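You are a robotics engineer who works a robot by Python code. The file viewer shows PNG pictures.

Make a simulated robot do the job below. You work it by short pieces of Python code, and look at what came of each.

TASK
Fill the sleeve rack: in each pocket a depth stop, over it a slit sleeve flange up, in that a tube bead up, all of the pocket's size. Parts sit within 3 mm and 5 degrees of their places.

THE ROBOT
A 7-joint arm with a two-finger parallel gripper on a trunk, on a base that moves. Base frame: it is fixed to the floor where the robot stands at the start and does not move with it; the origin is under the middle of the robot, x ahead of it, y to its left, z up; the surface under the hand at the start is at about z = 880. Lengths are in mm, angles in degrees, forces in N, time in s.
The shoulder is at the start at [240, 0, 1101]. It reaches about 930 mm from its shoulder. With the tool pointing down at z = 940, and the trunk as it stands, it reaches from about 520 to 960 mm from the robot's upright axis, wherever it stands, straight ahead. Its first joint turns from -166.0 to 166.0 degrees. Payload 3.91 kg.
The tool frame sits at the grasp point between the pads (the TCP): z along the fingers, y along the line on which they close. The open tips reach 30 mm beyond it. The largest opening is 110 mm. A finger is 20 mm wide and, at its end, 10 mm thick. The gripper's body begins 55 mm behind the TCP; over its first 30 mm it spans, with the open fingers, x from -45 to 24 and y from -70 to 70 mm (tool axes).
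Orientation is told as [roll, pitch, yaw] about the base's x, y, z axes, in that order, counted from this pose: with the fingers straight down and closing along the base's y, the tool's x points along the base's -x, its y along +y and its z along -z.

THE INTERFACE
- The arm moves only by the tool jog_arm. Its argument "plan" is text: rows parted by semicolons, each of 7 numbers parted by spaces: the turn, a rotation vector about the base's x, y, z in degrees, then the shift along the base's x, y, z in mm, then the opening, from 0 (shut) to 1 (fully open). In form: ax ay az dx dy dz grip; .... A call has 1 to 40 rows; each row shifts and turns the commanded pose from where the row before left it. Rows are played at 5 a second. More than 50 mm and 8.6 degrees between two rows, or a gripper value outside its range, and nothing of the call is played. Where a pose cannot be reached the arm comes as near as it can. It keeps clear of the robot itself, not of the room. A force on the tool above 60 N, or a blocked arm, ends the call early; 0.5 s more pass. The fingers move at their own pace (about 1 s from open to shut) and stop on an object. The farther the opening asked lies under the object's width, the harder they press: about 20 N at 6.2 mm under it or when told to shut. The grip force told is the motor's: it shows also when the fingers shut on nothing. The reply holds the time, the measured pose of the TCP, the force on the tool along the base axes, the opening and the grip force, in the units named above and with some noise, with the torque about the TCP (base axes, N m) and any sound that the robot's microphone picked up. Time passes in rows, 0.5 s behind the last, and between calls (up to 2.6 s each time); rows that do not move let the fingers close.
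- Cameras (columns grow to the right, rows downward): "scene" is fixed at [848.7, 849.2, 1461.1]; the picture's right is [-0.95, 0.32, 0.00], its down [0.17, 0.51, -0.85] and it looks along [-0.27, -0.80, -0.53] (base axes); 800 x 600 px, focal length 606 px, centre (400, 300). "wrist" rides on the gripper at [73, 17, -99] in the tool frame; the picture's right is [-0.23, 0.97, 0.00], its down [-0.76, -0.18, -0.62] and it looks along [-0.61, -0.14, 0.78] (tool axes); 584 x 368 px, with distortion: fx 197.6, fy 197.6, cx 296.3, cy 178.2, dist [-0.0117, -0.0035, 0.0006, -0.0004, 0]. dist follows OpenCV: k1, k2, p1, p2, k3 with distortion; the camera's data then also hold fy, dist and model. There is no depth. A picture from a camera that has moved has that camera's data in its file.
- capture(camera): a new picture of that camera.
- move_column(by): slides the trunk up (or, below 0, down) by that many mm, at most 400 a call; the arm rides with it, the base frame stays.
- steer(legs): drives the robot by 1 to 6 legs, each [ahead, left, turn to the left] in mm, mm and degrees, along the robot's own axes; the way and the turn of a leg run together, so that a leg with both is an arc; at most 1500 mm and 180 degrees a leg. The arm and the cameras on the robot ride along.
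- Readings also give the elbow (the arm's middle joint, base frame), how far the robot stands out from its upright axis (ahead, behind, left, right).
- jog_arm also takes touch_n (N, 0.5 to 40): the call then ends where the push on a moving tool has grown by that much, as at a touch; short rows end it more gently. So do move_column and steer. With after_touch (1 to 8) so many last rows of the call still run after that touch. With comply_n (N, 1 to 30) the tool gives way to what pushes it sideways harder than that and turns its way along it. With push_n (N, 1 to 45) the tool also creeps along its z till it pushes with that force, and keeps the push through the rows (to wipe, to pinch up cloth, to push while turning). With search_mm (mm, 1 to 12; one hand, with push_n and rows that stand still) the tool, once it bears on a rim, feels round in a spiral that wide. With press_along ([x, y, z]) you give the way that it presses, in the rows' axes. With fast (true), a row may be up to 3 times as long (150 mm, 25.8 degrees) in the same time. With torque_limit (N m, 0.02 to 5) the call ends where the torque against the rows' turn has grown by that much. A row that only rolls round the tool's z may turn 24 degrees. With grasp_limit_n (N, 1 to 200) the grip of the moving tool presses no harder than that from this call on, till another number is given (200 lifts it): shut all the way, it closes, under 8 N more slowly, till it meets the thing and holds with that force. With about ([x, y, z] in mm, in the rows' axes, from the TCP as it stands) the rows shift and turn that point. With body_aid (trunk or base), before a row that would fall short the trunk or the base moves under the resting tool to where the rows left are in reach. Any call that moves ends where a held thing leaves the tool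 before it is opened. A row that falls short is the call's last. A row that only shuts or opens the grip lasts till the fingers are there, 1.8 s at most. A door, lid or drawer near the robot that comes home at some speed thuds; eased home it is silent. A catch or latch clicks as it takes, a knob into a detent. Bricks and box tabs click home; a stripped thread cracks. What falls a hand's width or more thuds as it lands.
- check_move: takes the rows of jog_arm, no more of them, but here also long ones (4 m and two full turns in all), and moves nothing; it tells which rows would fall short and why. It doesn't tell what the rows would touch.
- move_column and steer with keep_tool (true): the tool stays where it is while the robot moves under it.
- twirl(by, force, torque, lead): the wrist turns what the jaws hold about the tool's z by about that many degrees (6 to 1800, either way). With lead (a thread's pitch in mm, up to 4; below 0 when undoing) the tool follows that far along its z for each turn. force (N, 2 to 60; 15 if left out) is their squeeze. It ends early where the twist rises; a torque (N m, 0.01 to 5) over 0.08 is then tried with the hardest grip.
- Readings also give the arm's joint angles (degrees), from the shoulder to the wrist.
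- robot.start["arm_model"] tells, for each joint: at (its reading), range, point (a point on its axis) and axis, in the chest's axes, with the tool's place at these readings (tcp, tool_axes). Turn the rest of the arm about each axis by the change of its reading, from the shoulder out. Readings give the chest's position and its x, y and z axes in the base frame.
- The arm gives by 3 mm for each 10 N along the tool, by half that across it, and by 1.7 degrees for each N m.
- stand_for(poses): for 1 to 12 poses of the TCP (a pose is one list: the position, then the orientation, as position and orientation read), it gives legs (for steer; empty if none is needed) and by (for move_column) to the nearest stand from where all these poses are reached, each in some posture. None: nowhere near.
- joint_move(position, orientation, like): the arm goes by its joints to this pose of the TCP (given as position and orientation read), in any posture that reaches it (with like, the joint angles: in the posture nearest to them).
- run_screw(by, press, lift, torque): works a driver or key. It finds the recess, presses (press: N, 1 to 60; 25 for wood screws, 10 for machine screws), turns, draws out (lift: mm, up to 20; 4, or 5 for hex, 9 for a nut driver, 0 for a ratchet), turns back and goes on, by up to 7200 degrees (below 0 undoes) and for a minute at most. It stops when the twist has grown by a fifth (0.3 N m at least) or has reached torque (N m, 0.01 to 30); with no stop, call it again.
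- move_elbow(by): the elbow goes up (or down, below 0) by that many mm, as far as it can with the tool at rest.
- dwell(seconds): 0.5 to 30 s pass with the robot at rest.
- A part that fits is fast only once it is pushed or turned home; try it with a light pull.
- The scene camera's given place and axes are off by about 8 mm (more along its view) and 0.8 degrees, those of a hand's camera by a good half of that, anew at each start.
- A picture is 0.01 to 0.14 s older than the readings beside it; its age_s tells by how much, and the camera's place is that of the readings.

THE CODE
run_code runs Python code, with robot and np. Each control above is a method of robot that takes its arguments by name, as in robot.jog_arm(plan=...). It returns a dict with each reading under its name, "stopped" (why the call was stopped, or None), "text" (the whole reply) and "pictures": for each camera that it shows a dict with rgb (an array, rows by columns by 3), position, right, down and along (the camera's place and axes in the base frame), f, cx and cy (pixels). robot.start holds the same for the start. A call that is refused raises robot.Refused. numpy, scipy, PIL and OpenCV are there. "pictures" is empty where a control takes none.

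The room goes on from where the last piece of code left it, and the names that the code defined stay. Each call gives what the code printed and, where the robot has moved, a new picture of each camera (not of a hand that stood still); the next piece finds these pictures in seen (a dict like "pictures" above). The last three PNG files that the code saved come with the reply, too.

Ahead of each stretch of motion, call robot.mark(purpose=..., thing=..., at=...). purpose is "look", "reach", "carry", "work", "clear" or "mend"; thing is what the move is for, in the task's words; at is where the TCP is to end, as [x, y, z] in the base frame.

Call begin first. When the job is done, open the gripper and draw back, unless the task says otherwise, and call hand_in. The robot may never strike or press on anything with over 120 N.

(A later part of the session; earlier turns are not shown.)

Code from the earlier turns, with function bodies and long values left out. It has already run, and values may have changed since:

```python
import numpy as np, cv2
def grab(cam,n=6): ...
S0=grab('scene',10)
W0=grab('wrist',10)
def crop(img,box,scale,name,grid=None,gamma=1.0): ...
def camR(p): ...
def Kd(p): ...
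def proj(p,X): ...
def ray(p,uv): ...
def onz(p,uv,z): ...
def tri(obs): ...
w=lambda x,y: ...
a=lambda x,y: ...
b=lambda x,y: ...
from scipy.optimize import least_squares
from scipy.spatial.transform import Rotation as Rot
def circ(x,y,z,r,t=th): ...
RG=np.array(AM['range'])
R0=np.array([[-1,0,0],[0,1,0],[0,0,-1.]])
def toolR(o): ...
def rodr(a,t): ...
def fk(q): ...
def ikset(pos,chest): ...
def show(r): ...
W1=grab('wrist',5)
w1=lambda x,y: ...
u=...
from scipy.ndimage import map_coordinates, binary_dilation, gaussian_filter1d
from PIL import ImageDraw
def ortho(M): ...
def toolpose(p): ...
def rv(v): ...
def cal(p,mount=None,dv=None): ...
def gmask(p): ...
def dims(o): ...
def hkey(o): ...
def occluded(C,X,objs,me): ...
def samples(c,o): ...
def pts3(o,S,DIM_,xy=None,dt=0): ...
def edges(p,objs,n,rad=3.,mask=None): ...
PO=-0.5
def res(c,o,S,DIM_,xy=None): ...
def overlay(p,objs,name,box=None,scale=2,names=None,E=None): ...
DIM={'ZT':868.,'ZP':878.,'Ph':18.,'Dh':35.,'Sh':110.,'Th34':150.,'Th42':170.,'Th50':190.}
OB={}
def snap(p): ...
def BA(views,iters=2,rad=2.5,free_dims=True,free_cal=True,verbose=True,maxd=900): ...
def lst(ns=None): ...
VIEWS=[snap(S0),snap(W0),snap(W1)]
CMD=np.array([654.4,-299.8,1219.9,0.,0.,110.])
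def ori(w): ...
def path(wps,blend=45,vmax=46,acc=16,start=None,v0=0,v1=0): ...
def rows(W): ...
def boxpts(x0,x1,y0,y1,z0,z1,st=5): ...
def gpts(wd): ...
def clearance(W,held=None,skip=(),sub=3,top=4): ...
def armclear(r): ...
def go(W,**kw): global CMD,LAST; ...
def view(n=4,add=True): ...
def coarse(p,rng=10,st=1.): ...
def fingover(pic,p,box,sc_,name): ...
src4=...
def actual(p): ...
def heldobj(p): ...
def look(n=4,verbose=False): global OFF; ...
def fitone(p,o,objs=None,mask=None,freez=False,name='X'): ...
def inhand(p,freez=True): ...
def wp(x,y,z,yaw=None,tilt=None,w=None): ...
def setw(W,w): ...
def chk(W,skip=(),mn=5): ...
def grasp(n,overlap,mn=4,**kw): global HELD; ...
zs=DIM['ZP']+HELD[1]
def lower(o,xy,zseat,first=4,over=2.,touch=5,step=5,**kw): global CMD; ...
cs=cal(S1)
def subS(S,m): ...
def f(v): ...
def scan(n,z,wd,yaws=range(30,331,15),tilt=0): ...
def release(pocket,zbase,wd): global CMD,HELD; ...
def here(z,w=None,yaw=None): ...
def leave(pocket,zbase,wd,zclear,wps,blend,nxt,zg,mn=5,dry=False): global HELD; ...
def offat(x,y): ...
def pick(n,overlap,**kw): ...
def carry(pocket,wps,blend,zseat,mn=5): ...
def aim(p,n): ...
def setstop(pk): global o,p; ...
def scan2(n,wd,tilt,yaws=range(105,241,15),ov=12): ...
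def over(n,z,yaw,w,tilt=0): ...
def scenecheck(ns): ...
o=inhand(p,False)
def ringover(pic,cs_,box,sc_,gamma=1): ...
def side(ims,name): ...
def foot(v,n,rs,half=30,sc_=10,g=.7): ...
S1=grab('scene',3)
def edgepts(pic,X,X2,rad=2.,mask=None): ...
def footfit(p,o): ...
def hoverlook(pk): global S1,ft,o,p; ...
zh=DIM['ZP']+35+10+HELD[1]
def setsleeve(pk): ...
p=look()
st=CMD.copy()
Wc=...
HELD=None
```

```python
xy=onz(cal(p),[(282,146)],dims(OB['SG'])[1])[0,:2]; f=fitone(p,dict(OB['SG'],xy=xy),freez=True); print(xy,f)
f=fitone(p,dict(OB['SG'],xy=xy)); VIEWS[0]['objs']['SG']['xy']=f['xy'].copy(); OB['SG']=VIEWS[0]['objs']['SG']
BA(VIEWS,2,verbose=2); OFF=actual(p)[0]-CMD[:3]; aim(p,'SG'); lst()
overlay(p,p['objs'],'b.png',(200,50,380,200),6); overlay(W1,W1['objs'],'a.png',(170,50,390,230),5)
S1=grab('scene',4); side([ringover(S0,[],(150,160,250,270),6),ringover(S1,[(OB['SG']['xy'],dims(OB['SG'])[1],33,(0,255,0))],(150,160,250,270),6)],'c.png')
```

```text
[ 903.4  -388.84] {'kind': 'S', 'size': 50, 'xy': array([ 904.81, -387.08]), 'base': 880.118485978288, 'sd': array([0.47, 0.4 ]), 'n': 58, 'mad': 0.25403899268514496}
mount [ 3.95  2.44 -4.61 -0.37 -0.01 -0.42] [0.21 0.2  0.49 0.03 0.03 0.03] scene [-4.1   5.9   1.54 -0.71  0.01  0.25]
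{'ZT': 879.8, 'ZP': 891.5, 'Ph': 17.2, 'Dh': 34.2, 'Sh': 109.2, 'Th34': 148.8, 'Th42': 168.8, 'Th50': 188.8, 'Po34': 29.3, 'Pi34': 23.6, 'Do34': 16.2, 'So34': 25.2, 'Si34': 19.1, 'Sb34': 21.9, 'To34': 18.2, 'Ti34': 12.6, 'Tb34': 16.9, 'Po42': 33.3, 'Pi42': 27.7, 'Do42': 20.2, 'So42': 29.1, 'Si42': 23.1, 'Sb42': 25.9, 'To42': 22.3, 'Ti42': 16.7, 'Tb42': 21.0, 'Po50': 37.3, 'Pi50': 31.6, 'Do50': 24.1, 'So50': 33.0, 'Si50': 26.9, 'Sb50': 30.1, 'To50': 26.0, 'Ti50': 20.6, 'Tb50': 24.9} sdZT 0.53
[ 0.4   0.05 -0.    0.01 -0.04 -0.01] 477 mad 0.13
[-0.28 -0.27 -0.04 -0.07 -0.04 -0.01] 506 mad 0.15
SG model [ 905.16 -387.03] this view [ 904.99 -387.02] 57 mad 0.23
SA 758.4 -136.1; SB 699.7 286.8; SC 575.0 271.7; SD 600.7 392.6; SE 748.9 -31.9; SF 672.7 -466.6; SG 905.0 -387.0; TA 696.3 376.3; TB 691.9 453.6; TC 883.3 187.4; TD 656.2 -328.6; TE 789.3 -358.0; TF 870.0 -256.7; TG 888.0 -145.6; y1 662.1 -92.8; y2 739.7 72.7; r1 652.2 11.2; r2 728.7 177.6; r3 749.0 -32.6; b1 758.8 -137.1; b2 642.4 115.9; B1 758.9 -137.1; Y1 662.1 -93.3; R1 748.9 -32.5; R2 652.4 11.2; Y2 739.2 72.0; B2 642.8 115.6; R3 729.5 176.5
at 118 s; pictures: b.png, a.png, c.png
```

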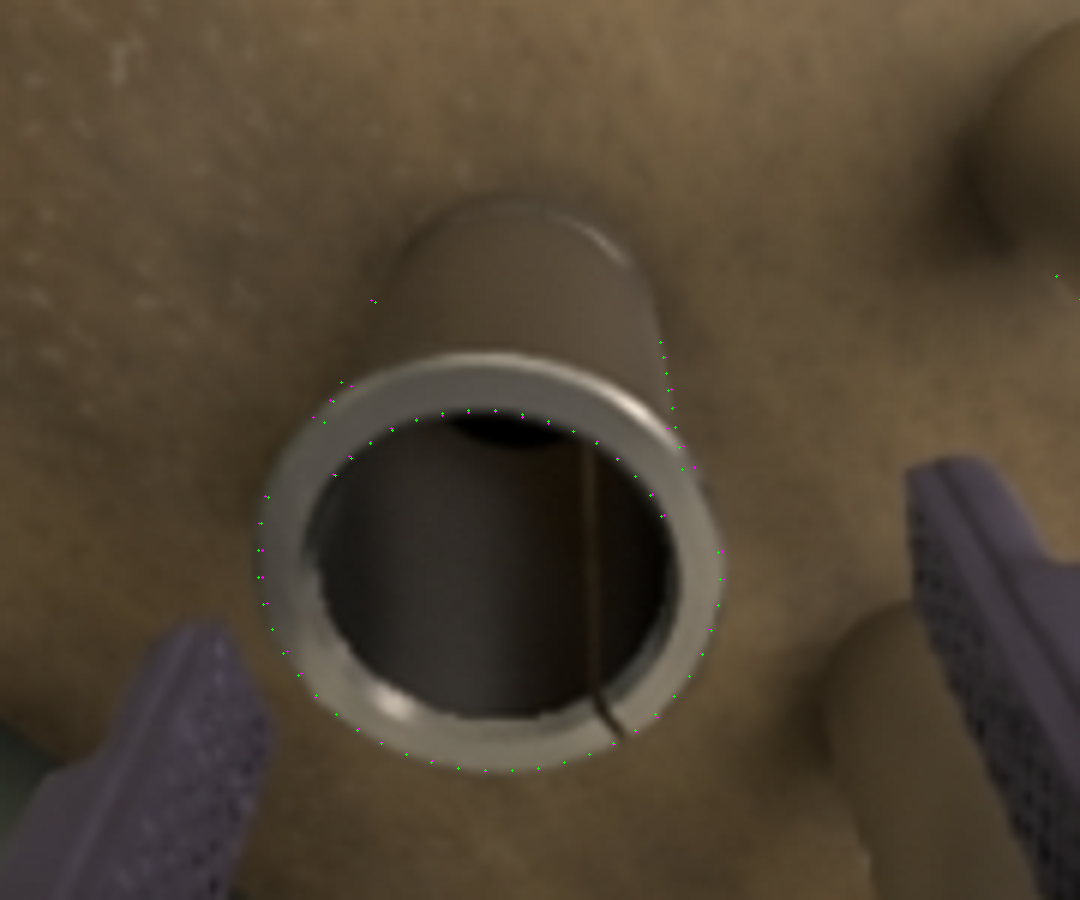

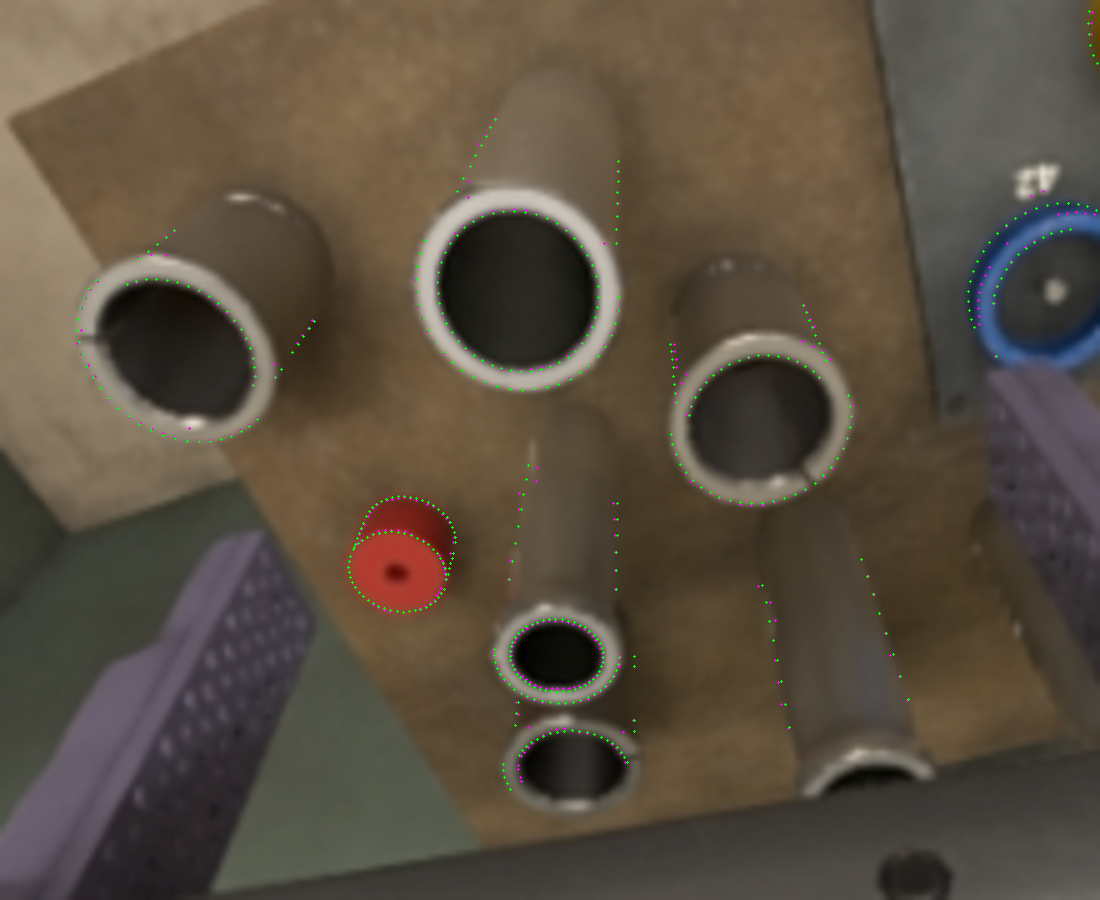

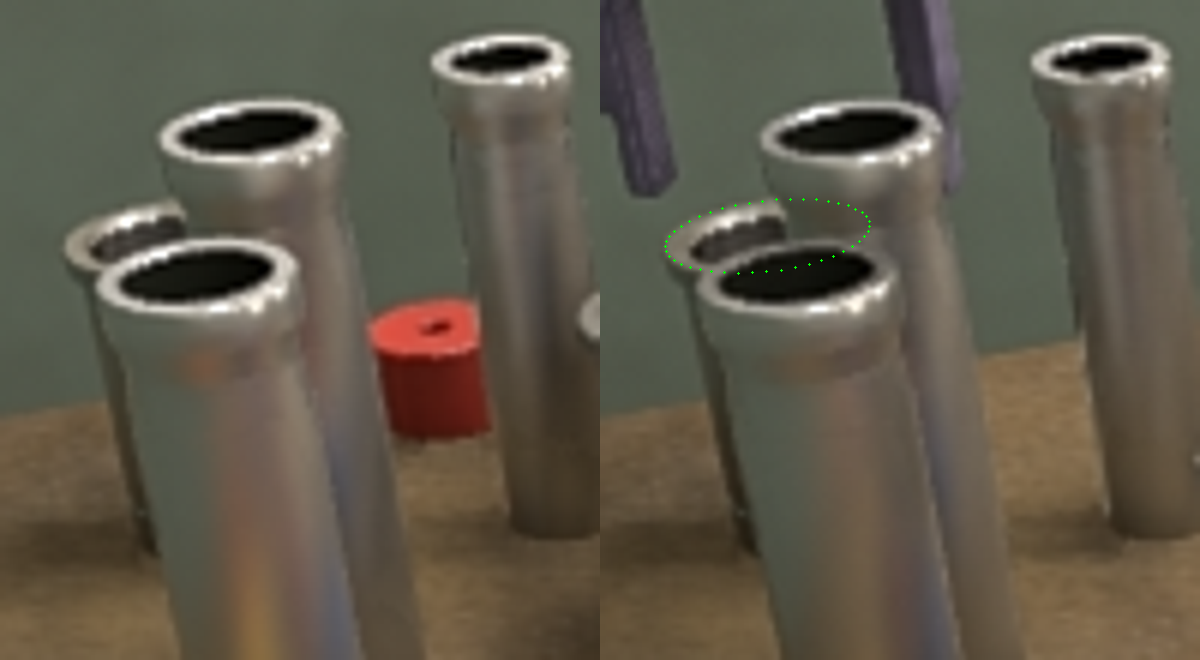

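```python
src4=src4.replace("W=path([wp(*tgt)],vmax=25,acc=10)","W=path([wp(*tgt[:2],CMD[2]-12),wp(*tgt)],blend=8,vmax=25,acc=9)").replace("HELD=None\n",""); exec(src4)
def aim(p,n):
    f=fitone(p,OB[n],p['objs'],name=n); print(n,'model',OB[n]['xy'],'this view',f['xy'],f['n'],'mad %.2f'%f['mad'])
    assert np.linalg.norm(f['xy']-OB[n]['xy'])<1 and f['n']>=42 and f['mad']<.45
    OB[n]=dict(OB[n],xy=f['xy'])
pick('SG',20)
h=here(1190); h[0]-=10
carry('R3',[h,[775,-330,1190,75,0,0],[735,-30,1145,85,0,0],over('R3',1140,90,0),over('R3',1056,90,0)],[35,60,50,40],DIM['ZP'],mn=9)
hoverlook('R3')
```

```text
5 rows [('SG/fing', 8.9, 3.0), ('TE/fing', 25.6, 0.0), ('TE/body', 39.9, 5.0), ('TF/body', 59.6, 0.7)] every row is in reach
t 120.3 cmd [ 906.42 -386.1   999.69   70.      0.  ] err [-0.42 -1.    0.41] [-0.1, -0.2, 70.0] F [0.2, 0.9, 0.1] T [0.01, 0.05, -0.01] w 67.7 19.9 | elbow [697.7, -91.9, 1210.5] chest z 1161.8 arm (139, 'TF')  {"joints allow a turn about the tool's z of": [120.0, -220.0]}
22 rows [('r2/part', 12.1, 22.0), ('TE/part', 18.5, 8.3), ('SE/part', 23.9, 16.0), ('R3/part', 28.0, 22.0)] every row is in reach
t 122.6 cmd [ 729.84  177.43 1056.     90.      0.  ] err [  63.26 -508.53  133.  ] [0.1, 0.0, 74.7] F [-0.4, -0.4, 0.1] T [-0.02, 0.0, -0.01] w 0.0 15.6 | elbow [672.8, 1.0, 1319.8] chest z 1161.9 arm (309, 'SE') STOP stopped in row 8: the held thing left the tool; the commanded pose is now the measured one {"joints allow a turn about the tool's z of": [140.0, -200.0], 'heard': 'thud', 'stopped in row 8': 'the held thing left the tool; the commanded pose is now the measured one'}
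Traceback (most recent call last):
  File "code42", line 8, in <module>
    carry('R3',[h,[775,-330,1190,75,0,0],[735,-30,1145,85,0,0],over('R3',1140,90,0),over('R3',1056,90,0)],[35,60,50,40],DIM['ZP'],mn=9)
    ~~~~~^^^^^^^^^^^^^^^^^^^^^^^^^^^^^^^^^^^^^^^^^^^^^^^^^^^^^^^^^^^^^^^^^^^^^^^^^^^^^^^^^^^^^^^^^^^^^^^^^^^^^^^^^^^^^^^^^^^^^^^^^^^^^^
  File "code23", line 8, in carry
    r=go(W); assert not r['stopped']; return r
                    ^^^^^^^^^^^^^^^^
AssertionError
at 123 s; pictures: scene, wrist
```

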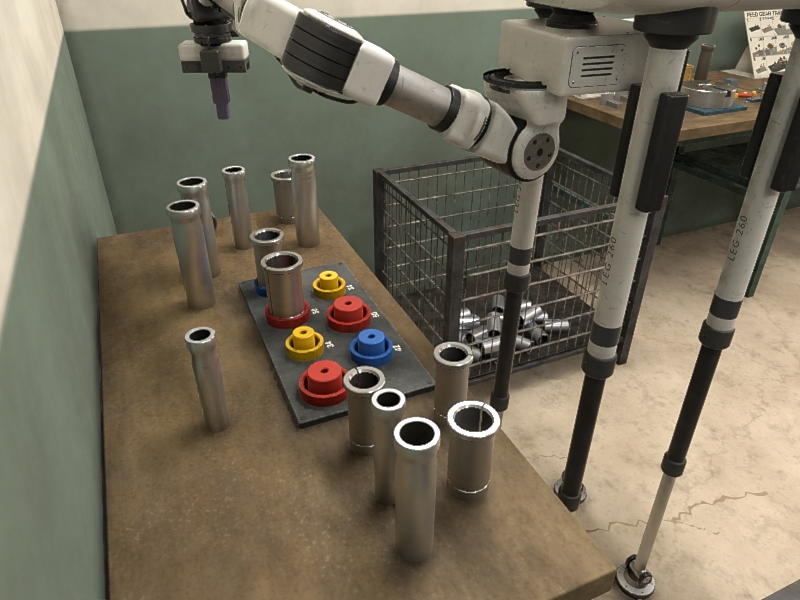

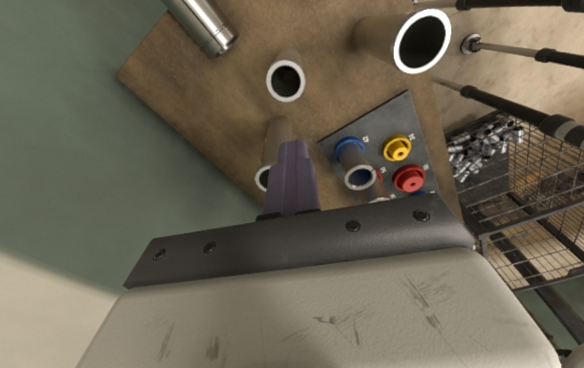

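```python
CMD=np.array([*(np.array(LAST['position'])-[-.5,-.7,-.3]),74.7,0,0]); HELD=None; print(CMD,LAST['text'])
A1=robot.capture(camera='wrist')['pictures']['wrist']['rgb']
p=look(6); print(np.abs(cv2.GaussianBlur(A1.astype(float)-p['rgb'],(0,0),2))[:70,150:260].max())
for n in['TE','TD','TF','SA','SE']: print(n,OB[n]['xy'],fitone(p,OB[n],p['objs'],name=n))
S1=grab('scene',6)
for n in['TE','TD','TF','TG','SF']: print(n,fitone(S0,OB[n],S0['objs'],name=n)['xy'],fitone(S1,OB[n],S0['objs'],name=n)['xy'])
crop(p['rgb'],(100,0,340,130),5.5,'a.png',10); side([ringover(S0,[],(140,150,260,280),5.5),ringover(S1,[],(140,150,260,280),5.5)],'c.png')
print(onz(cal(p),[(222,44),(185,0)],DIM['ZT']+31)); print(onz(cal(p),[(117,78),(167,9)],DIM['ZT']))
```

```text
[ 793.6 -330.4 1189.3   74.7    0.     0. ] t: 122.6
position: [793.1, -331.1, 1189.0]
orientation: [0.1, 0.0, 74.7]
force: [-0.4, -0.4, 0.1]
torque: [-0.02, 0.0, -0.01]
grip_width: 0.0
finger_force: 15.6
joint angles: [-10.0, 115.7, 83.8, 81.2, 65.2, 99.5, 30.7]
elbow: [672.8, 1.0, 1319.8]
joints allow a turn about the tool's z of: [140.0, -200.0]
trunk travel left (down, up): [-676.0, 6.0]
robot x, y, heading: [107.5, -18.8, 0.1]
stands out: [748.0, 340.0, 340.0, 403.0]
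chest position: [245.3, -20.2, 1161.9]
chest axes: [[1.0, 0.0, 0.0002], [0.0, 1.0, -0.0003], [-0.0002, 0.0003, 1.0]]
heard: thud
stopped in row 8: the held thing left the tool; the commanded pose is now the measured one
campose [ 0.42 -0.42 -0.48] [ 0.16 -0.06 74.61]
off [ 0.3   0.11 -0.66] rpy [ 0.09 -0.09 74.6 ] dv [ 0.33  0.67 -0.27  0.05 -0.05 -0.05] n 467 mad 0.12 mount [ 4.    2.41 -4.61 -0.36 -0.   -0.43]
10.253671299693773
TE [ 789.38 -358.15] {'kind': 'T', 'size': 42, 'xy': array([ 789.45, -358.14]), 'base': 879.7979669207422, 'sd': array([0.29, 0.28]), 'n': 92, 'mad': 0.12199312128256647}
TD [ 656.06 -328.78] {'kind': 'T', 'size': 50, 'xy': array([ 656. , -328.8]), 'base': 879.7980448591416, 'sd': array([0.27, 0.26]), 'n': 87, 'mad': 0.13086442261853662}
TF [ 870.06 -256.94] {'kind': 'T', 'size': 50, 'xy': array([ 869.96, -256.93]), 'base': 879.7980121058239, 'sd': array([0.37, 0.37]), 'n': 12, 'mad': 0.13120696875071158}
SA [ 758.65 -136.65] {'kind': 'S', 'size': 42, 'xy': array([ 758.8 , -136.79]), 'base': 891.512820697418, 'placed': 'B1', 'sd': array([0.33, 0.43]), 'n': 58, 'mad': 0.12472995091110403}
SE [748.99 -32.08] {'kind': 'S', 'size': 50, 'xy': array([748.44, -46.97]), 'base': 891.5128269765086, 'placed': 'R1', 'sd': array([0.52, 0.89]), 'n': 10, 'mad': 0.36043295722970076}
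TE [ 789.58 -357.67] [ 789.5  -357.44]
TD [ 656.47 -325.91] [ 655.92 -328.23]
TF [ 869.86 -257.37] [ 869.84 -256.65]
TG [ 888.01 -146.26] [ 887.91 -145.75]
SF [ 672.4  -466.64] [ 672.45 -466.6 ]
[[ 869.54 -433.42  910.8 ]
 [ 879.87 -501.24  910.8 ]]
[[1090.91 -493.86  879.8 ]
 [ 923.6  -515.98  879.8 ]]
at 123 s; pictures: a.png, c.png
```

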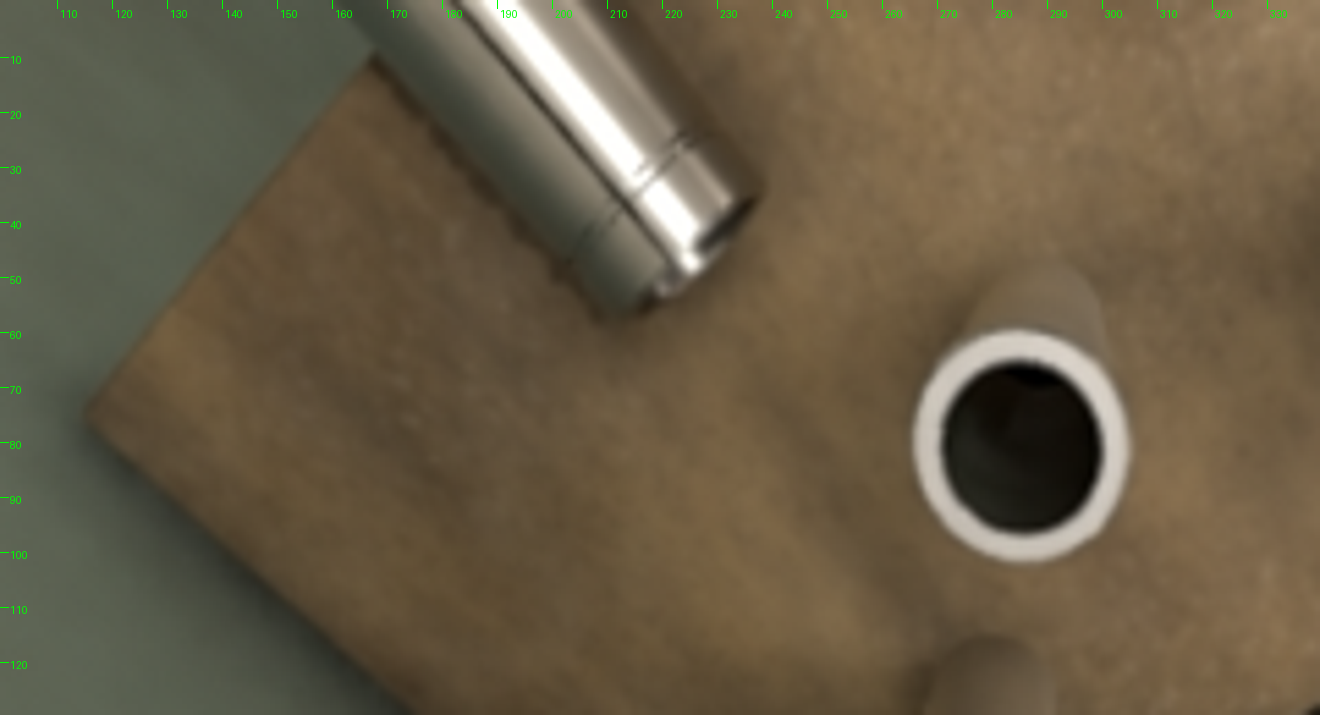

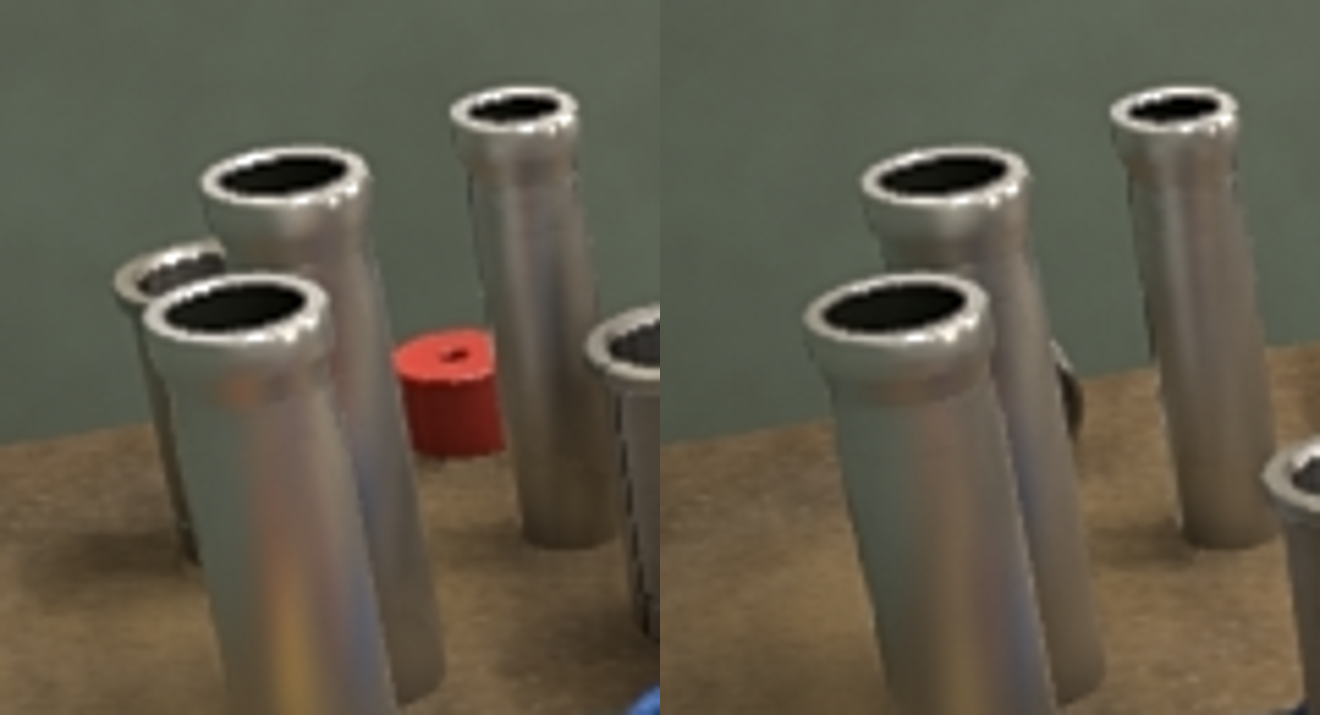

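```python
L0=LAST['pictures']['wrist']; print(L0['age_s'],L0['position'],p['position'],p['age_s'],LAST['pictures']['scene']['age_s'])
side([ringover(dict(p,rgb=L0['rgb']),[],(140,0,320,120),4),ringover(p,[],(140,0,320,120),4)],'a.png')
side([ringover(dict(S1,rgb=LAST['pictures']['scene']['rgb']),[],(140,150,260,280),5.5),ringover(S1,[],(140,150,260,280),5.5)],'c.png')
cs=cal(S0)
print('cage floor corner',onz(cs,[(620,366)],0))
X=onz(cs,[(620,366)],0)[0]
zs=np.arange(500,1000,5); u=proj(cs,np.c_[np.full(len(zs),X[0]),np.full(len(zs),X[1]),zs]); zt=zs[np.argmin(np.linalg.norm(u-[662,197],axis=1))]; print('cage top',zt,onz(cs,[(662,197),(455,236),(378,172)],zt))
print('feet',onz(cs,[(634,578),(570,493)],10))
print('side wall / back wall corner',[ (z,onz(cs,[(116,232)],z)[0]) for z in(800,700,600,500)])
print('floor corner from wrist',onz(cal(W1),[(184,156)],0),onz(cal(W0),[(186,171),(72,33)],0))
```

```text
Traceback (most recent call last):
  File "code44", line 1, in <module>
    L0=LAST['pictures']['wrist']; print(L0['age_s'],L0['position'],p['position'],p['age_s'],LAST['pictures']['scene']['age_s'])
       ~~~~~~~~~~~~~~~~^^^^^^^^^
KeyError: 'wrist'
at 123 s; pictures: none, as the robot has not moved
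```

```python
print(seen.keys())
Wn=grab('wrist',4)
side([ringover(dict(p,rgb=seen['wrist']['rgb']),[],(140,0,260,100),4),ringover(p,[],(140,0,260,100),4),ringover(dict(p,rgb=Wn['rgb']),[],(140,0,260,100),4)],'a.png')
cs=cal(S0)
X=onz(cs,[(620,366)],0)[0]; print('cage floor corner',X)
zs=np.arange(300,1000,5); u=proj(cs,np.c_[np.full(len(zs),X[0]),np.full(len(zs),X[1]),zs]); zt=zs[np.argmin(np.linalg.norm(u-[662,197],axis=1))]; print('cage top',zt,onz(cs,[(662,197),(455,236),(378,172)],zt))
print('feet',onz(cs,[(634,578),(570,493)],10))
print('side wall / back wall corner',[ (z,onz(cs,[(116,232)],z)[0]) for z in(800,700,600,500)])
print('floor corner from wrist',onz(cal(W1),[(184,156)],0),onz(cal(W0),[(186,171),(72,33)],0))
```

```text
dict_keys(['scene', 'wrist'])
cage floor corner [-576.27 -662.53    0.  ]
cage top 705 [[ -577.53  -660.2    705.  ]
 [  190.26  -597.34   705.  ]
 [  247.49 -1179.02   705.  ]]
feet [[ -50.57  127.99   10.  ]
 [ -43.39 -169.85   10.  ]]
side wall / back wall corner [(800, array([1083.16, -703.72,  800.  ])), (700, array([1119.14, -938.95,  700.  ])), (600, array([ 1155.11, -1174.19,   600.  ])), (500, array([ 1191.09, -1409.42,   500.  ]))]
floor corner from wrist [[ 1167.81 -1321.8      0.  ]] [[ 1164.87 -1319.58     0.  ]
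 [  217.21 -1406.06     0.  ]]
at 123 s; pictures: a.png
```

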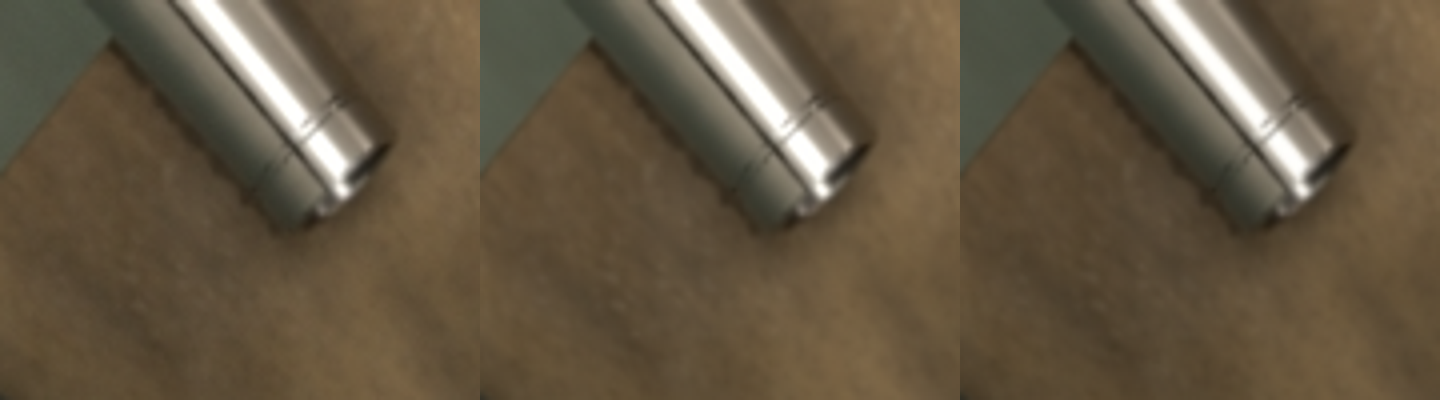

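```python
def ikpath(W,chest,q0):
    q=np.array(q0,float); out=[]
    for w_ in W:
        Rt=ori(w_).as_matrix()@R0
        def f(v):
            p_,R,_=fk(v); return np.r_[p_+chest-w_[:3],300*Rot.from_matrix(ortho(R)@Rt.T).as_rotvec(),.02*(v-q)]
        r=least_squares(f,np.clip(q,RG[:,0]+.1,RG[:,1]-.1),bounds=(RG[:,0],RG[:,1])); q=r.x
        out.append(np.r_[q,np.linalg.norm(r.fun[:6]),fk(q)[2][3]+chest])
    return np.array(out)
aa=np.array([.15,-.989,0]); G=np.array([869.5,-433.4,910])+57*aa
for sh in[(40,-120),(60,-170)]:
    st=CMD.copy(); st[:2]+=sh; ch=np.array([246+sh[0],-20+sh[1],1162.])
    up=ori([0,0,0,98.7,-28]).apply([0,0,1.]); T=G+11*up
    W=path([[*(T+60*up),98.7,-28,84],[*T,98.7,-28,84]],start=st)
    Q=ikpath(W,ch,LAST['joint angles']); print(sh); print(Q[[0,len(Q)//2,-1]].round(0))
    W2=path([[890,-450,1125,98.7,-5,0],[780,-250,1150,130,35,0],[730,176,1100,195,62,0],[720,174,953,195,62,0]],start=W[-1])
    Q2=ikpath(W2,ch,Q[-1,:7]); print(Q2[::3].round(0)); print(Q2[-1].round(0))
e=Rot.from_matrix(ori([0,0,0,98.7,-28]).as_matrix()).as_euler('xyz',degrees=True)
print(robot.stand_for(poses=[[*T,*e],[720,174,953,0,62,-165]])['text'])
```

```text
(40, -120)
[[ -10.  116.   84.   81.   65.   99.   31.    0.  710. -118. 1321.]
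 [  12.  105.  105.   62.   76.  104.   18.    0.  722. -243. 1248.]
 [  18.   94.  112.   51.   80.  103.   16.    0.  718. -283. 1176.]]
[[  18.   94.  112.   51.   80.  103.   16.    0.  718. -283. 1176.]
 [   9.  102.  106.   63.   77.  101.   13.    0.  731. -227. 1226.]
 [  -7.  111.   92.   76.   70.   97.   11.    0.  724. -133. 1290.]
 [ -37.  110.   78.  107.   70.   80.   -8.    0.  677.   34. 1290.]
 [ -64.  102.   67.  131.   78.   67.  -23.    0.  567.  161. 1249.]
 [ -90.   92.   65.  142.   88.   64.  -28.    0.  419.  219. 1189.]
 [-110.   82.   69.  145.  100.   61.  -28.    0.  293.  208. 1127.]
 [-122.   74.   75.  141.  116.   58.  -29.    0.  228.  172. 1071.]
 [-133.   62.   95.  138.  135.   49.  -24.    0.  198.  116.  989.]]
[-135.   60.  101.  137.  139.   45.  -22.    0.  192.  100.  974.]
(60, -170)
[[ -10.  116.   84.   81.   65.   99.   31.    0.  730. -168. 1321.]
 [   5.  107.  104.   73.   74.  102.   14.    0.  749. -252. 1259.]
 [   8.   98.  112.   69.   78.  100.    9.    0.  757. -270. 1198.]]
[[   8.   98.  112.   69.   78.  100.    9.    0.  757. -270. 1198.]
 [  -1.  105.  105.   78.   75.   99.    8.    0.  757. -218. 1244.]
 [ -17.  113.   90.   87.   68.   95.    9.    0.  734. -127. 1300.]
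 [ -46.  109.   75.  113.   68.   80.   -6.    0.  665.   29. 1288.]
 [ -74.   99.   64.  134.   74.   69.  -16.    0.  536.  141. 1231.]
 [ -99.   87.   64.  142.   82.   66.  -16.    0.  384.  171. 1160.]
 [-117.   78.   68.  141.   93.   63.  -14.    0.  277.  142. 1098.]
 [-126.   70.   73.  135.  109.   58.  -16.    0.  233.  106. 1048.]
 [-136.   58.   91.  132.  123.   49.   -9.    0.  212.   49.  972.]]
[-138.   56.   96.  131.  126.   46.   -6.    0.  208.   33.  958.]
legs: [[150.0, -150.0, 0.0]]
by: 0.0
at 123 s; pictures: scene, wrist
```

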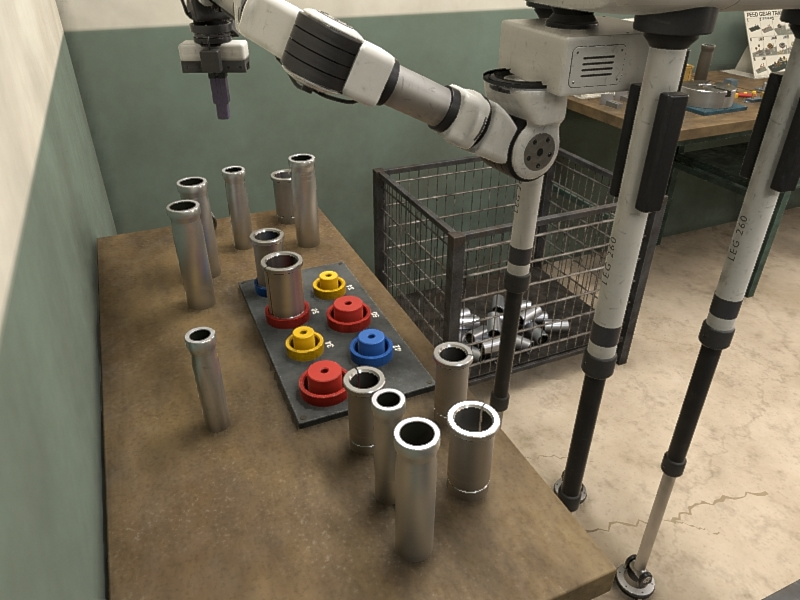

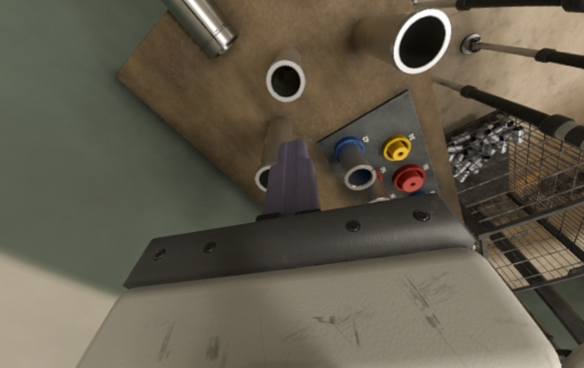

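```python
sh=(50,-160); TH=36
st=CMD.copy(); st[:2]+=sh; ch=np.array([246+sh[0],-20+sh[1],1162.])
up=ori([0,0,0,98.7,-TH]).apply([0,0,1.]); T=G+13*up
W=path([[*(T+60*up),98.7,-TH,84],[*T,98.7,-TH,84]],start=st); Q=ikpath(W,ch,LAST['joint angles']); print(Q[-1].round(0),clearance(W),armclear({'joint angles':Q[-1,:7],'chest position':ch}))
Wl=path([[885,-460,1125,98.7,-10,0]],start=W[-1]); Ql=ikpath(Wl,ch,Q[-1,:7]); print(Ql[-1].round(0))
ch0=np.array([246,-20,1162.]); s2=Wl[-1].copy(); s2[:2]-=sh
for pk,yw in[('R3',50),('R3',65),('R3',140),('R2',70),('R2',110)]:
    u=ori([0,0,0,yw,90-TH]).apply([0,0,1.]); Tp=np.r_[OB[pk]['xy'],DIM['ZP']+57]+13*u
    W2=path([[*(Tp+[0,0,130]),yw,90-TH,60],[*Tp,yw,90-TH,80]],start=s2); Q2=ikpath(W2,ch0,Ql[-1,:7])
    print(pk,yw,Q2[-1].round(0),Q2[:,7].max().round(1),clearance(W2[-3:],skip=(pk,'r1','r2')),armclear({'joint angles':Q2[-1,:7],'chest position':ch0}))
```

```text
[  16.   95.  115.   56.   80.  108.   14.    0.  734. -308. 1181.] [('TE/fing', 104.2, 10.0), ('SF/fing', 117.0, 10.0), ('SF/body', 126.5, 10.0), ('TE/body', 131.6, 10.0)] (105, 'TE')
[  -7.  113.   93.   77.   69.  102.   13.    0.  730. -172. 1300.]
R3 50 [ -73.   86.   97.   78.   47.  111.  118.    0.  485.  312. 1130.] 0.0 [('SB/body', 10.5, 1.0), ('SB/fing', 11.7, 2.0), ('TC/body', 34.7, 1.0), ('Y2/fing', 46.2, 2.0)] (83, 'TA')
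R3 65 [ -79.   71.   81.   83.   56.  113.  100.    0.  444.  310. 1051.] 0.0 [('SB/body', -9.0, 2.0), ('SB/fing', 5.6, 2.0), ('TA/body', 48.2, 2.0), ('B2/fing', 53.8, 2.0)] (50, 'TA')
R3 140 [-115.   60.   88.  123.   82.   64.   39.    0.  246.  277.  982.] 0.0 [('SB/body', -10.0, 2.0), ('SB/fing', 8.1, 2.0), ('SC/body', 22.7, 2.0), ('b2/fing', 34.1, 2.0)] (74, 'SC')
R2 70 [-89.  58.  85. 119.  62.  99.  72.   0. 384. 285. 972.] 0.0 [('SE/fing', 16.8, 2.0), ('b2/body', 26.9, 2.0), ('R1/fing', 28.4, 2.0), ('r3/fing', 31.9, 2.0)] (42, 'SC')
R2 110 [-113.   56.   95.  138.   77.   74.   47.    0.  262.  268.  960.] 0.0 [('b2/body', 25.6, 2.0), ('SE/fing', 26.9, 2.0), ('y2/fing', 37.9, 2.0), ('R1/fing', 40.1, 2.0)] (92, 'SC')
at 123 s; pictures: none, as the robot has not moved
```

```python
robot.mark(purpose='mend',thing='fallen slit sleeve 50',at=[float(v) for v in T])
PF1=p
r=robot.steer(legs=[[50,-160,0]]); LAST=r; print(r['text'])
CMD=np.array([*r['position'],r['orientation'][2],0,0])
p=look(6); PF2=p; CMD[:3]=actual(p)[0]+[.3,.5,.3]
crop(p['rgb'],(150,20,400,180),5,'a.png',10)
```

```text
t: 124.8
position: [844.2, -487.8, 1188.4]
orientation: [0.1, 0.0, 74.7]
force: [0.0, -1.3, -0.6]
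torque: [-0.01, -0.03, 0.0]
grip_width: 0.0
finger_force: 15.8
joint angles: [-10.0, 115.7, 83.8, 81.2, 65.2, 99.5, 30.7]
elbow: [719.2, -157.5, 1322.0]
trunk travel left (down, up): [-676.0, 6.0]
robot x, y, heading: [157.1, -178.7, 0.2]
stands out: [748.0, 340.0, 340.0, 404.0]
chest position: [296.2, -178.6, 1160.8]
chest axes: [[1.0, -0.0001, 0.0], [0.0001, 1.0, 0.0003], [0.0, -0.0003, 1.0]]
campose [ 0.48 -0.19  0.03] [ 0.21 -0.15 74.53]
off [-0.06 -0.55 -0.11] rpy [ 0.14 -0.07 74.63] dv [-0.3  -0.46 -0.13 -0.02 -0.01  0.01] n 297 mad 0.13 mount [ 3.98  2.43 -4.61 -0.36 -0.   -0.42]
at 125 s; pictures: scene, wrist, a.png
```

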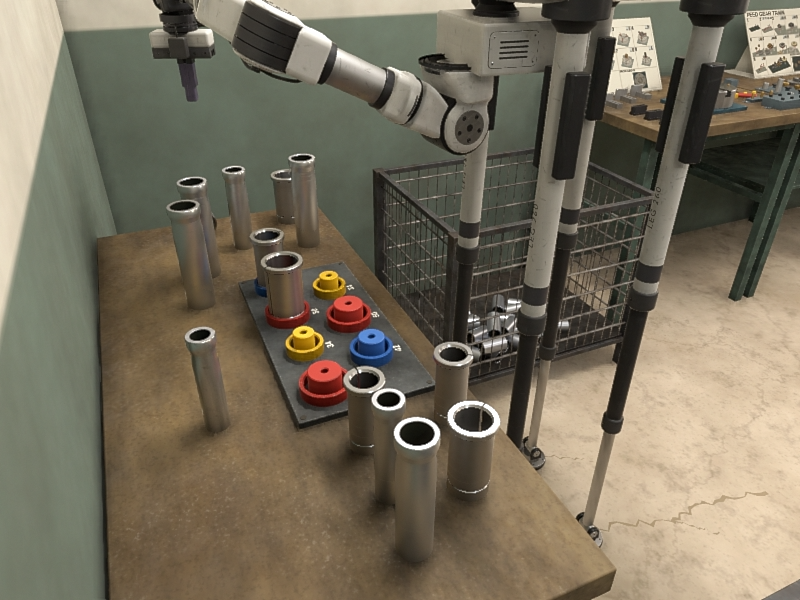

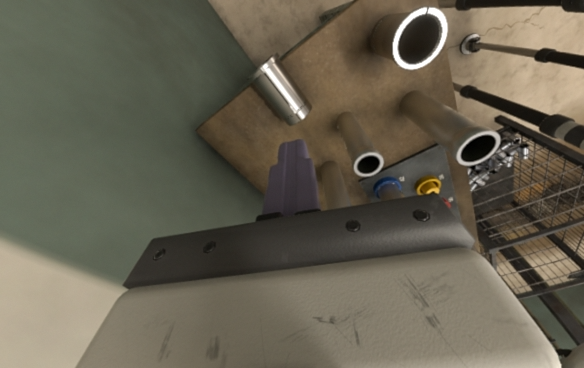

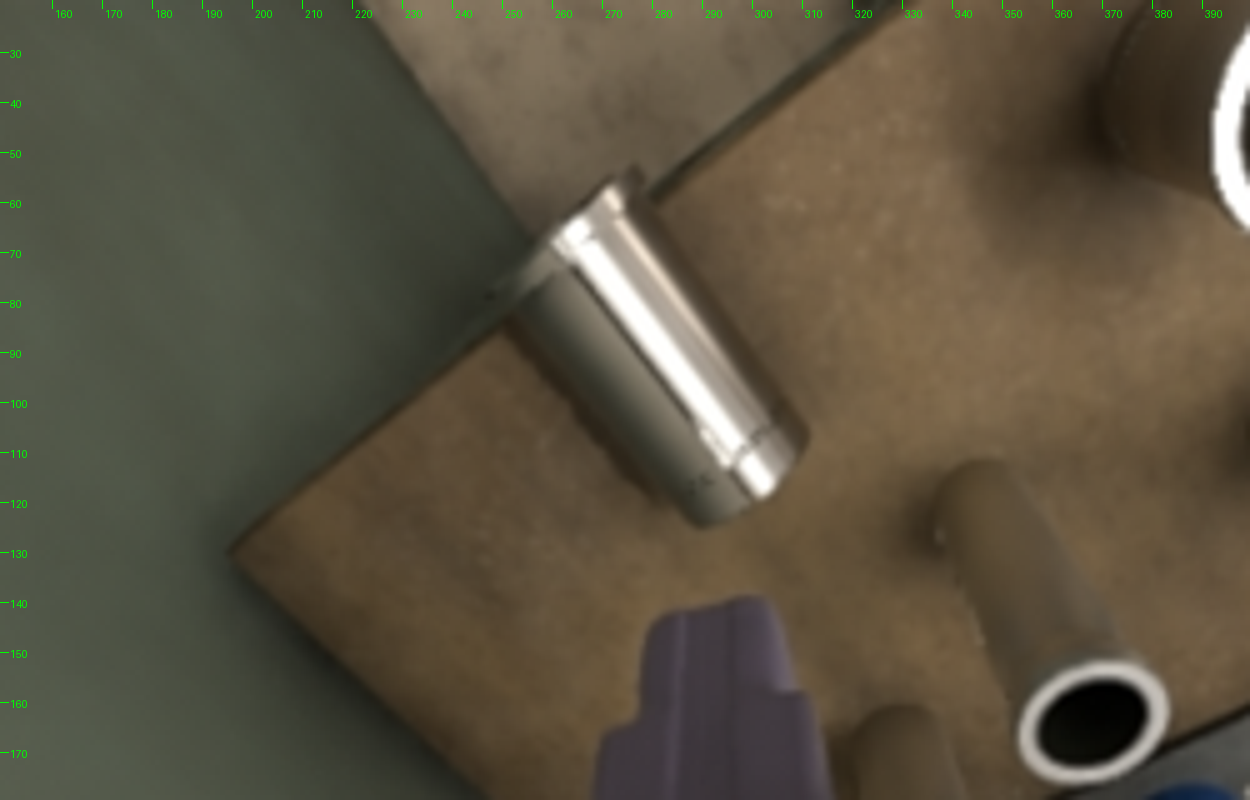

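```python
def slv_samples(c,F,a,size=50,kind='S'):
    rb=size/2+5; rf=DIM['So%d'%size]+.2; H=109.3; e=c['position']-F; sc=e@a; e1=e-sc*a; d=np.linalg.norm(e1); e1/=d
    al=np.arccos(min(rb/d,.99)); L=[]
    for s in np.linspace(4,98,16):
        for sg in(-1,1): L.append((s,rb,sg*al,1))
    for t in np.linspace(-al*.9,al*.9,17): L.append((0.3,rb,t,0))
    if sc>H+25:
        af=np.arccos(min(rf/d,.99))
        for t in np.linspace(af+.1,2*np.pi-af-.1,26): L.append((H,rf,t,0))
        for t in np.linspace(-1,1,13): L.append((H,DIM['Si%d'%size],t,0))
    else:
        for t in np.linspace(-1.2,1.2,15): L.append((H,rf,t,0))
    return np.array(L),e1
def slv_pts(F,a,L,e1,dt=0):
    e1=e1-(e1@a)*a; e1=e1/np.linalg.norm(e1); e2=np.cross(a,e1); s=L[:,0]+dt*L[:,3]*30; t=L[:,2]+dt*(1-L[:,3])
    return F+s[:,None]*a+L[:,1:2]*(np.cos(t)[:,None]*e1+np.sin(t)[:,None]*e2)
def slv_fit(pics,par,v0,rads=(4,3,2,2),prior=None,draw=None):
    v=np.array(v0,float)
    for rad in rads:
        E=[]
        for q in pics:
            c=cal(q); F,a=par(v); L,e1=slv_samples(c,F,a); X=slv_pts(F,a,L,e1); uv,nn,ok=edgepts(q,X,slv_pts(F,a,L,e1,1e-3),rad)
            H_,W_=q['rgb'].shape[:2]; ok&=(uv[:,0]>3)&(uv[:,0]<W_-4)&(uv[:,1]>3)&(uv[:,1]<H_-4)
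            # hidden behind the flange?
            C=c['position']; k=(107-(C-F)@a)/((X-C)@a); Y=C+(X-C)*k[:,None]; ok&=~((L[:,0]<105)&(k>0)&(k<1)&(np.linalg.norm(Y-F-107*a,axis=1)<37))
            m=q.get('mask0',q.get('mask'))
            if m is not None: ui=np.clip(uv,0,[W_-1,H_-1]).astype(int); ok&=~m[ui[:,1],ui[:,0]]
            E.append((c,L[ok],e1,uv[ok],nn[ok]))
        f=lambda v:np.concatenate([((proj(c,slv_pts(*par(v),L,e1))-uv)*nn).sum(1) for c,L,e1,uv,nn in E]+([prior(v)] if prior else []))
        r=least_squares(f,v,loss='cauchy',f_scale=.5); v=r.x
    print('fit',v,[len(e[1]) for e in E],'mad %.2f'%np.median(np.abs(r.fun)))
    if draw:
        ims=[]
        for q,(c,L,e1,uv,nn) in zip(pics,E):
            u=proj(c,slv_pts(*par(v),L,e1)); box=tuple(int(x) for x in(*(u.min(0)-15),*(u.max(0)+15))); sc_=min(700/(box[2]-box[0]),900/(box[3]-box[1]))
            im=ringover(q,[],box,sc_,.8); d=ImageDraw.Draw(im)
            for U,col in((uv,(255,0,255)),(u,(0,255,0))):
                for x,y in(U-box[:2])*sc_: d.ellipse([x-1.5,y-1.5,x+1.5,y+1.5],fill=col)
            ims.append(im)
        side(ims,draw)
    return v
lying=lambda v:(np.array([v[0],v[1],DIM['ZT']+30]),np.array([-np.cos(np.radians(v[2])),-np.sin(np.radians(v[2])),0]))
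LV=slv_fit([PF1,PF2],lying,[869.5,-433.4,98.7],draw='a.png'); slv_fit([PF1],lying,LV); slv_fit([PF2],lying,LV)
```

```text
fit [ 872.2  -425.3    99.32] [27, 57] mad 0.59
fit [ 871.08 -425.91   98.32] [29] mad 0.33
fit [ 876.   -425.38   96.74] [56] mad 0.47
at 125 s; pictures: a.png
```

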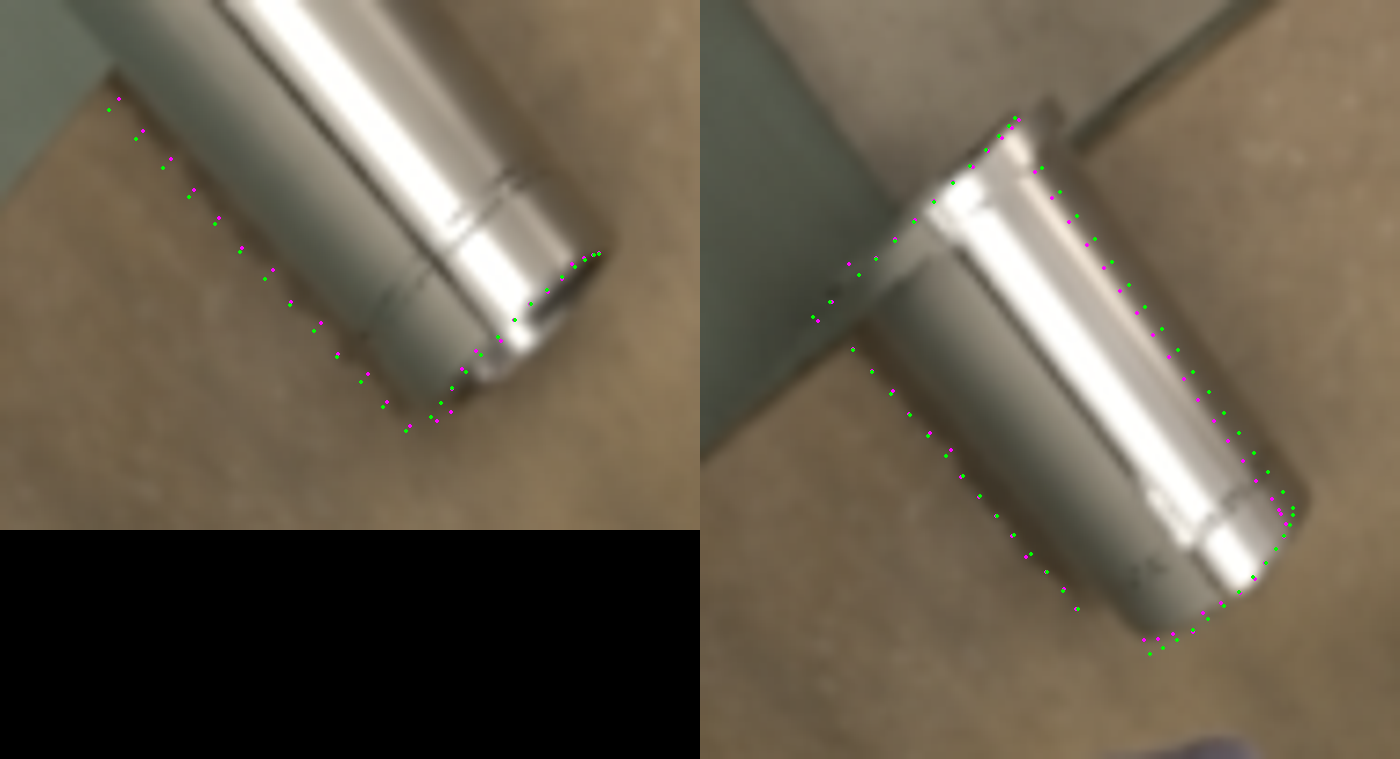

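```python
X=onz(cal(PF2),np.array([(636,165),(487,297),(810,437),(694,522)])/5+[150,20],DIM['ZT']+31); print(X,np.linalg.norm(X[0]-X[1]),np.linalg.norm(X[2]-X[3]))
fl=X[:2].mean(0); fo=X[2:].mean(0); yw=np.degrees(np.arctan2(*(fo-fl)[[1,0]])); print(fl,fo,np.linalg.norm(fl-fo),yw)
LV=slv_fit([PF1,PF2],lying,[fo[0],fo[1],yw],rads=(1,1),draw='a.png')
F,aa=lying(LV); up=ori([0,0,0,LV[2],-TH]).apply([0,0,1.]); T=F+57*aa+13*up
W=path([[*(T+110*up),LV[2],-TH,92],[*(T+72*up),LV[2],-TH,92]],blend=30,vmax=40,acc=12); chk(W); print(robot.check_move(plan=rows(np.vstack([W,[*T,LV[2],-TH,92]])))['text'],T)
```

```text
[[ 848.69 -537.87  910.83]
 [ 915.94 -529.47  910.83]
 [ 837.89 -429.92  910.83]
 [ 894.06 -421.81  910.83]] 67.7746965342905 56.75659074060549
[ 882.32 -533.67  910.83] [ 865.97 -425.86  910.83] 109.03924426210679 98.6195391284303
fit [ 866.43 -426.34   98.17] [34, 60] mad 0.19
10 rows [('SF/fing', 124.4, 10.0), ('TE/fing', 128.2, 4.3), ('wall/', 147.8, 9.0), ('SF/body', 150.7, 10.0)] every row is in reach
every row is in reach [ 875.62 -490.32  920.35]
at 125 s; pictures: scene, wrist, a.png
```

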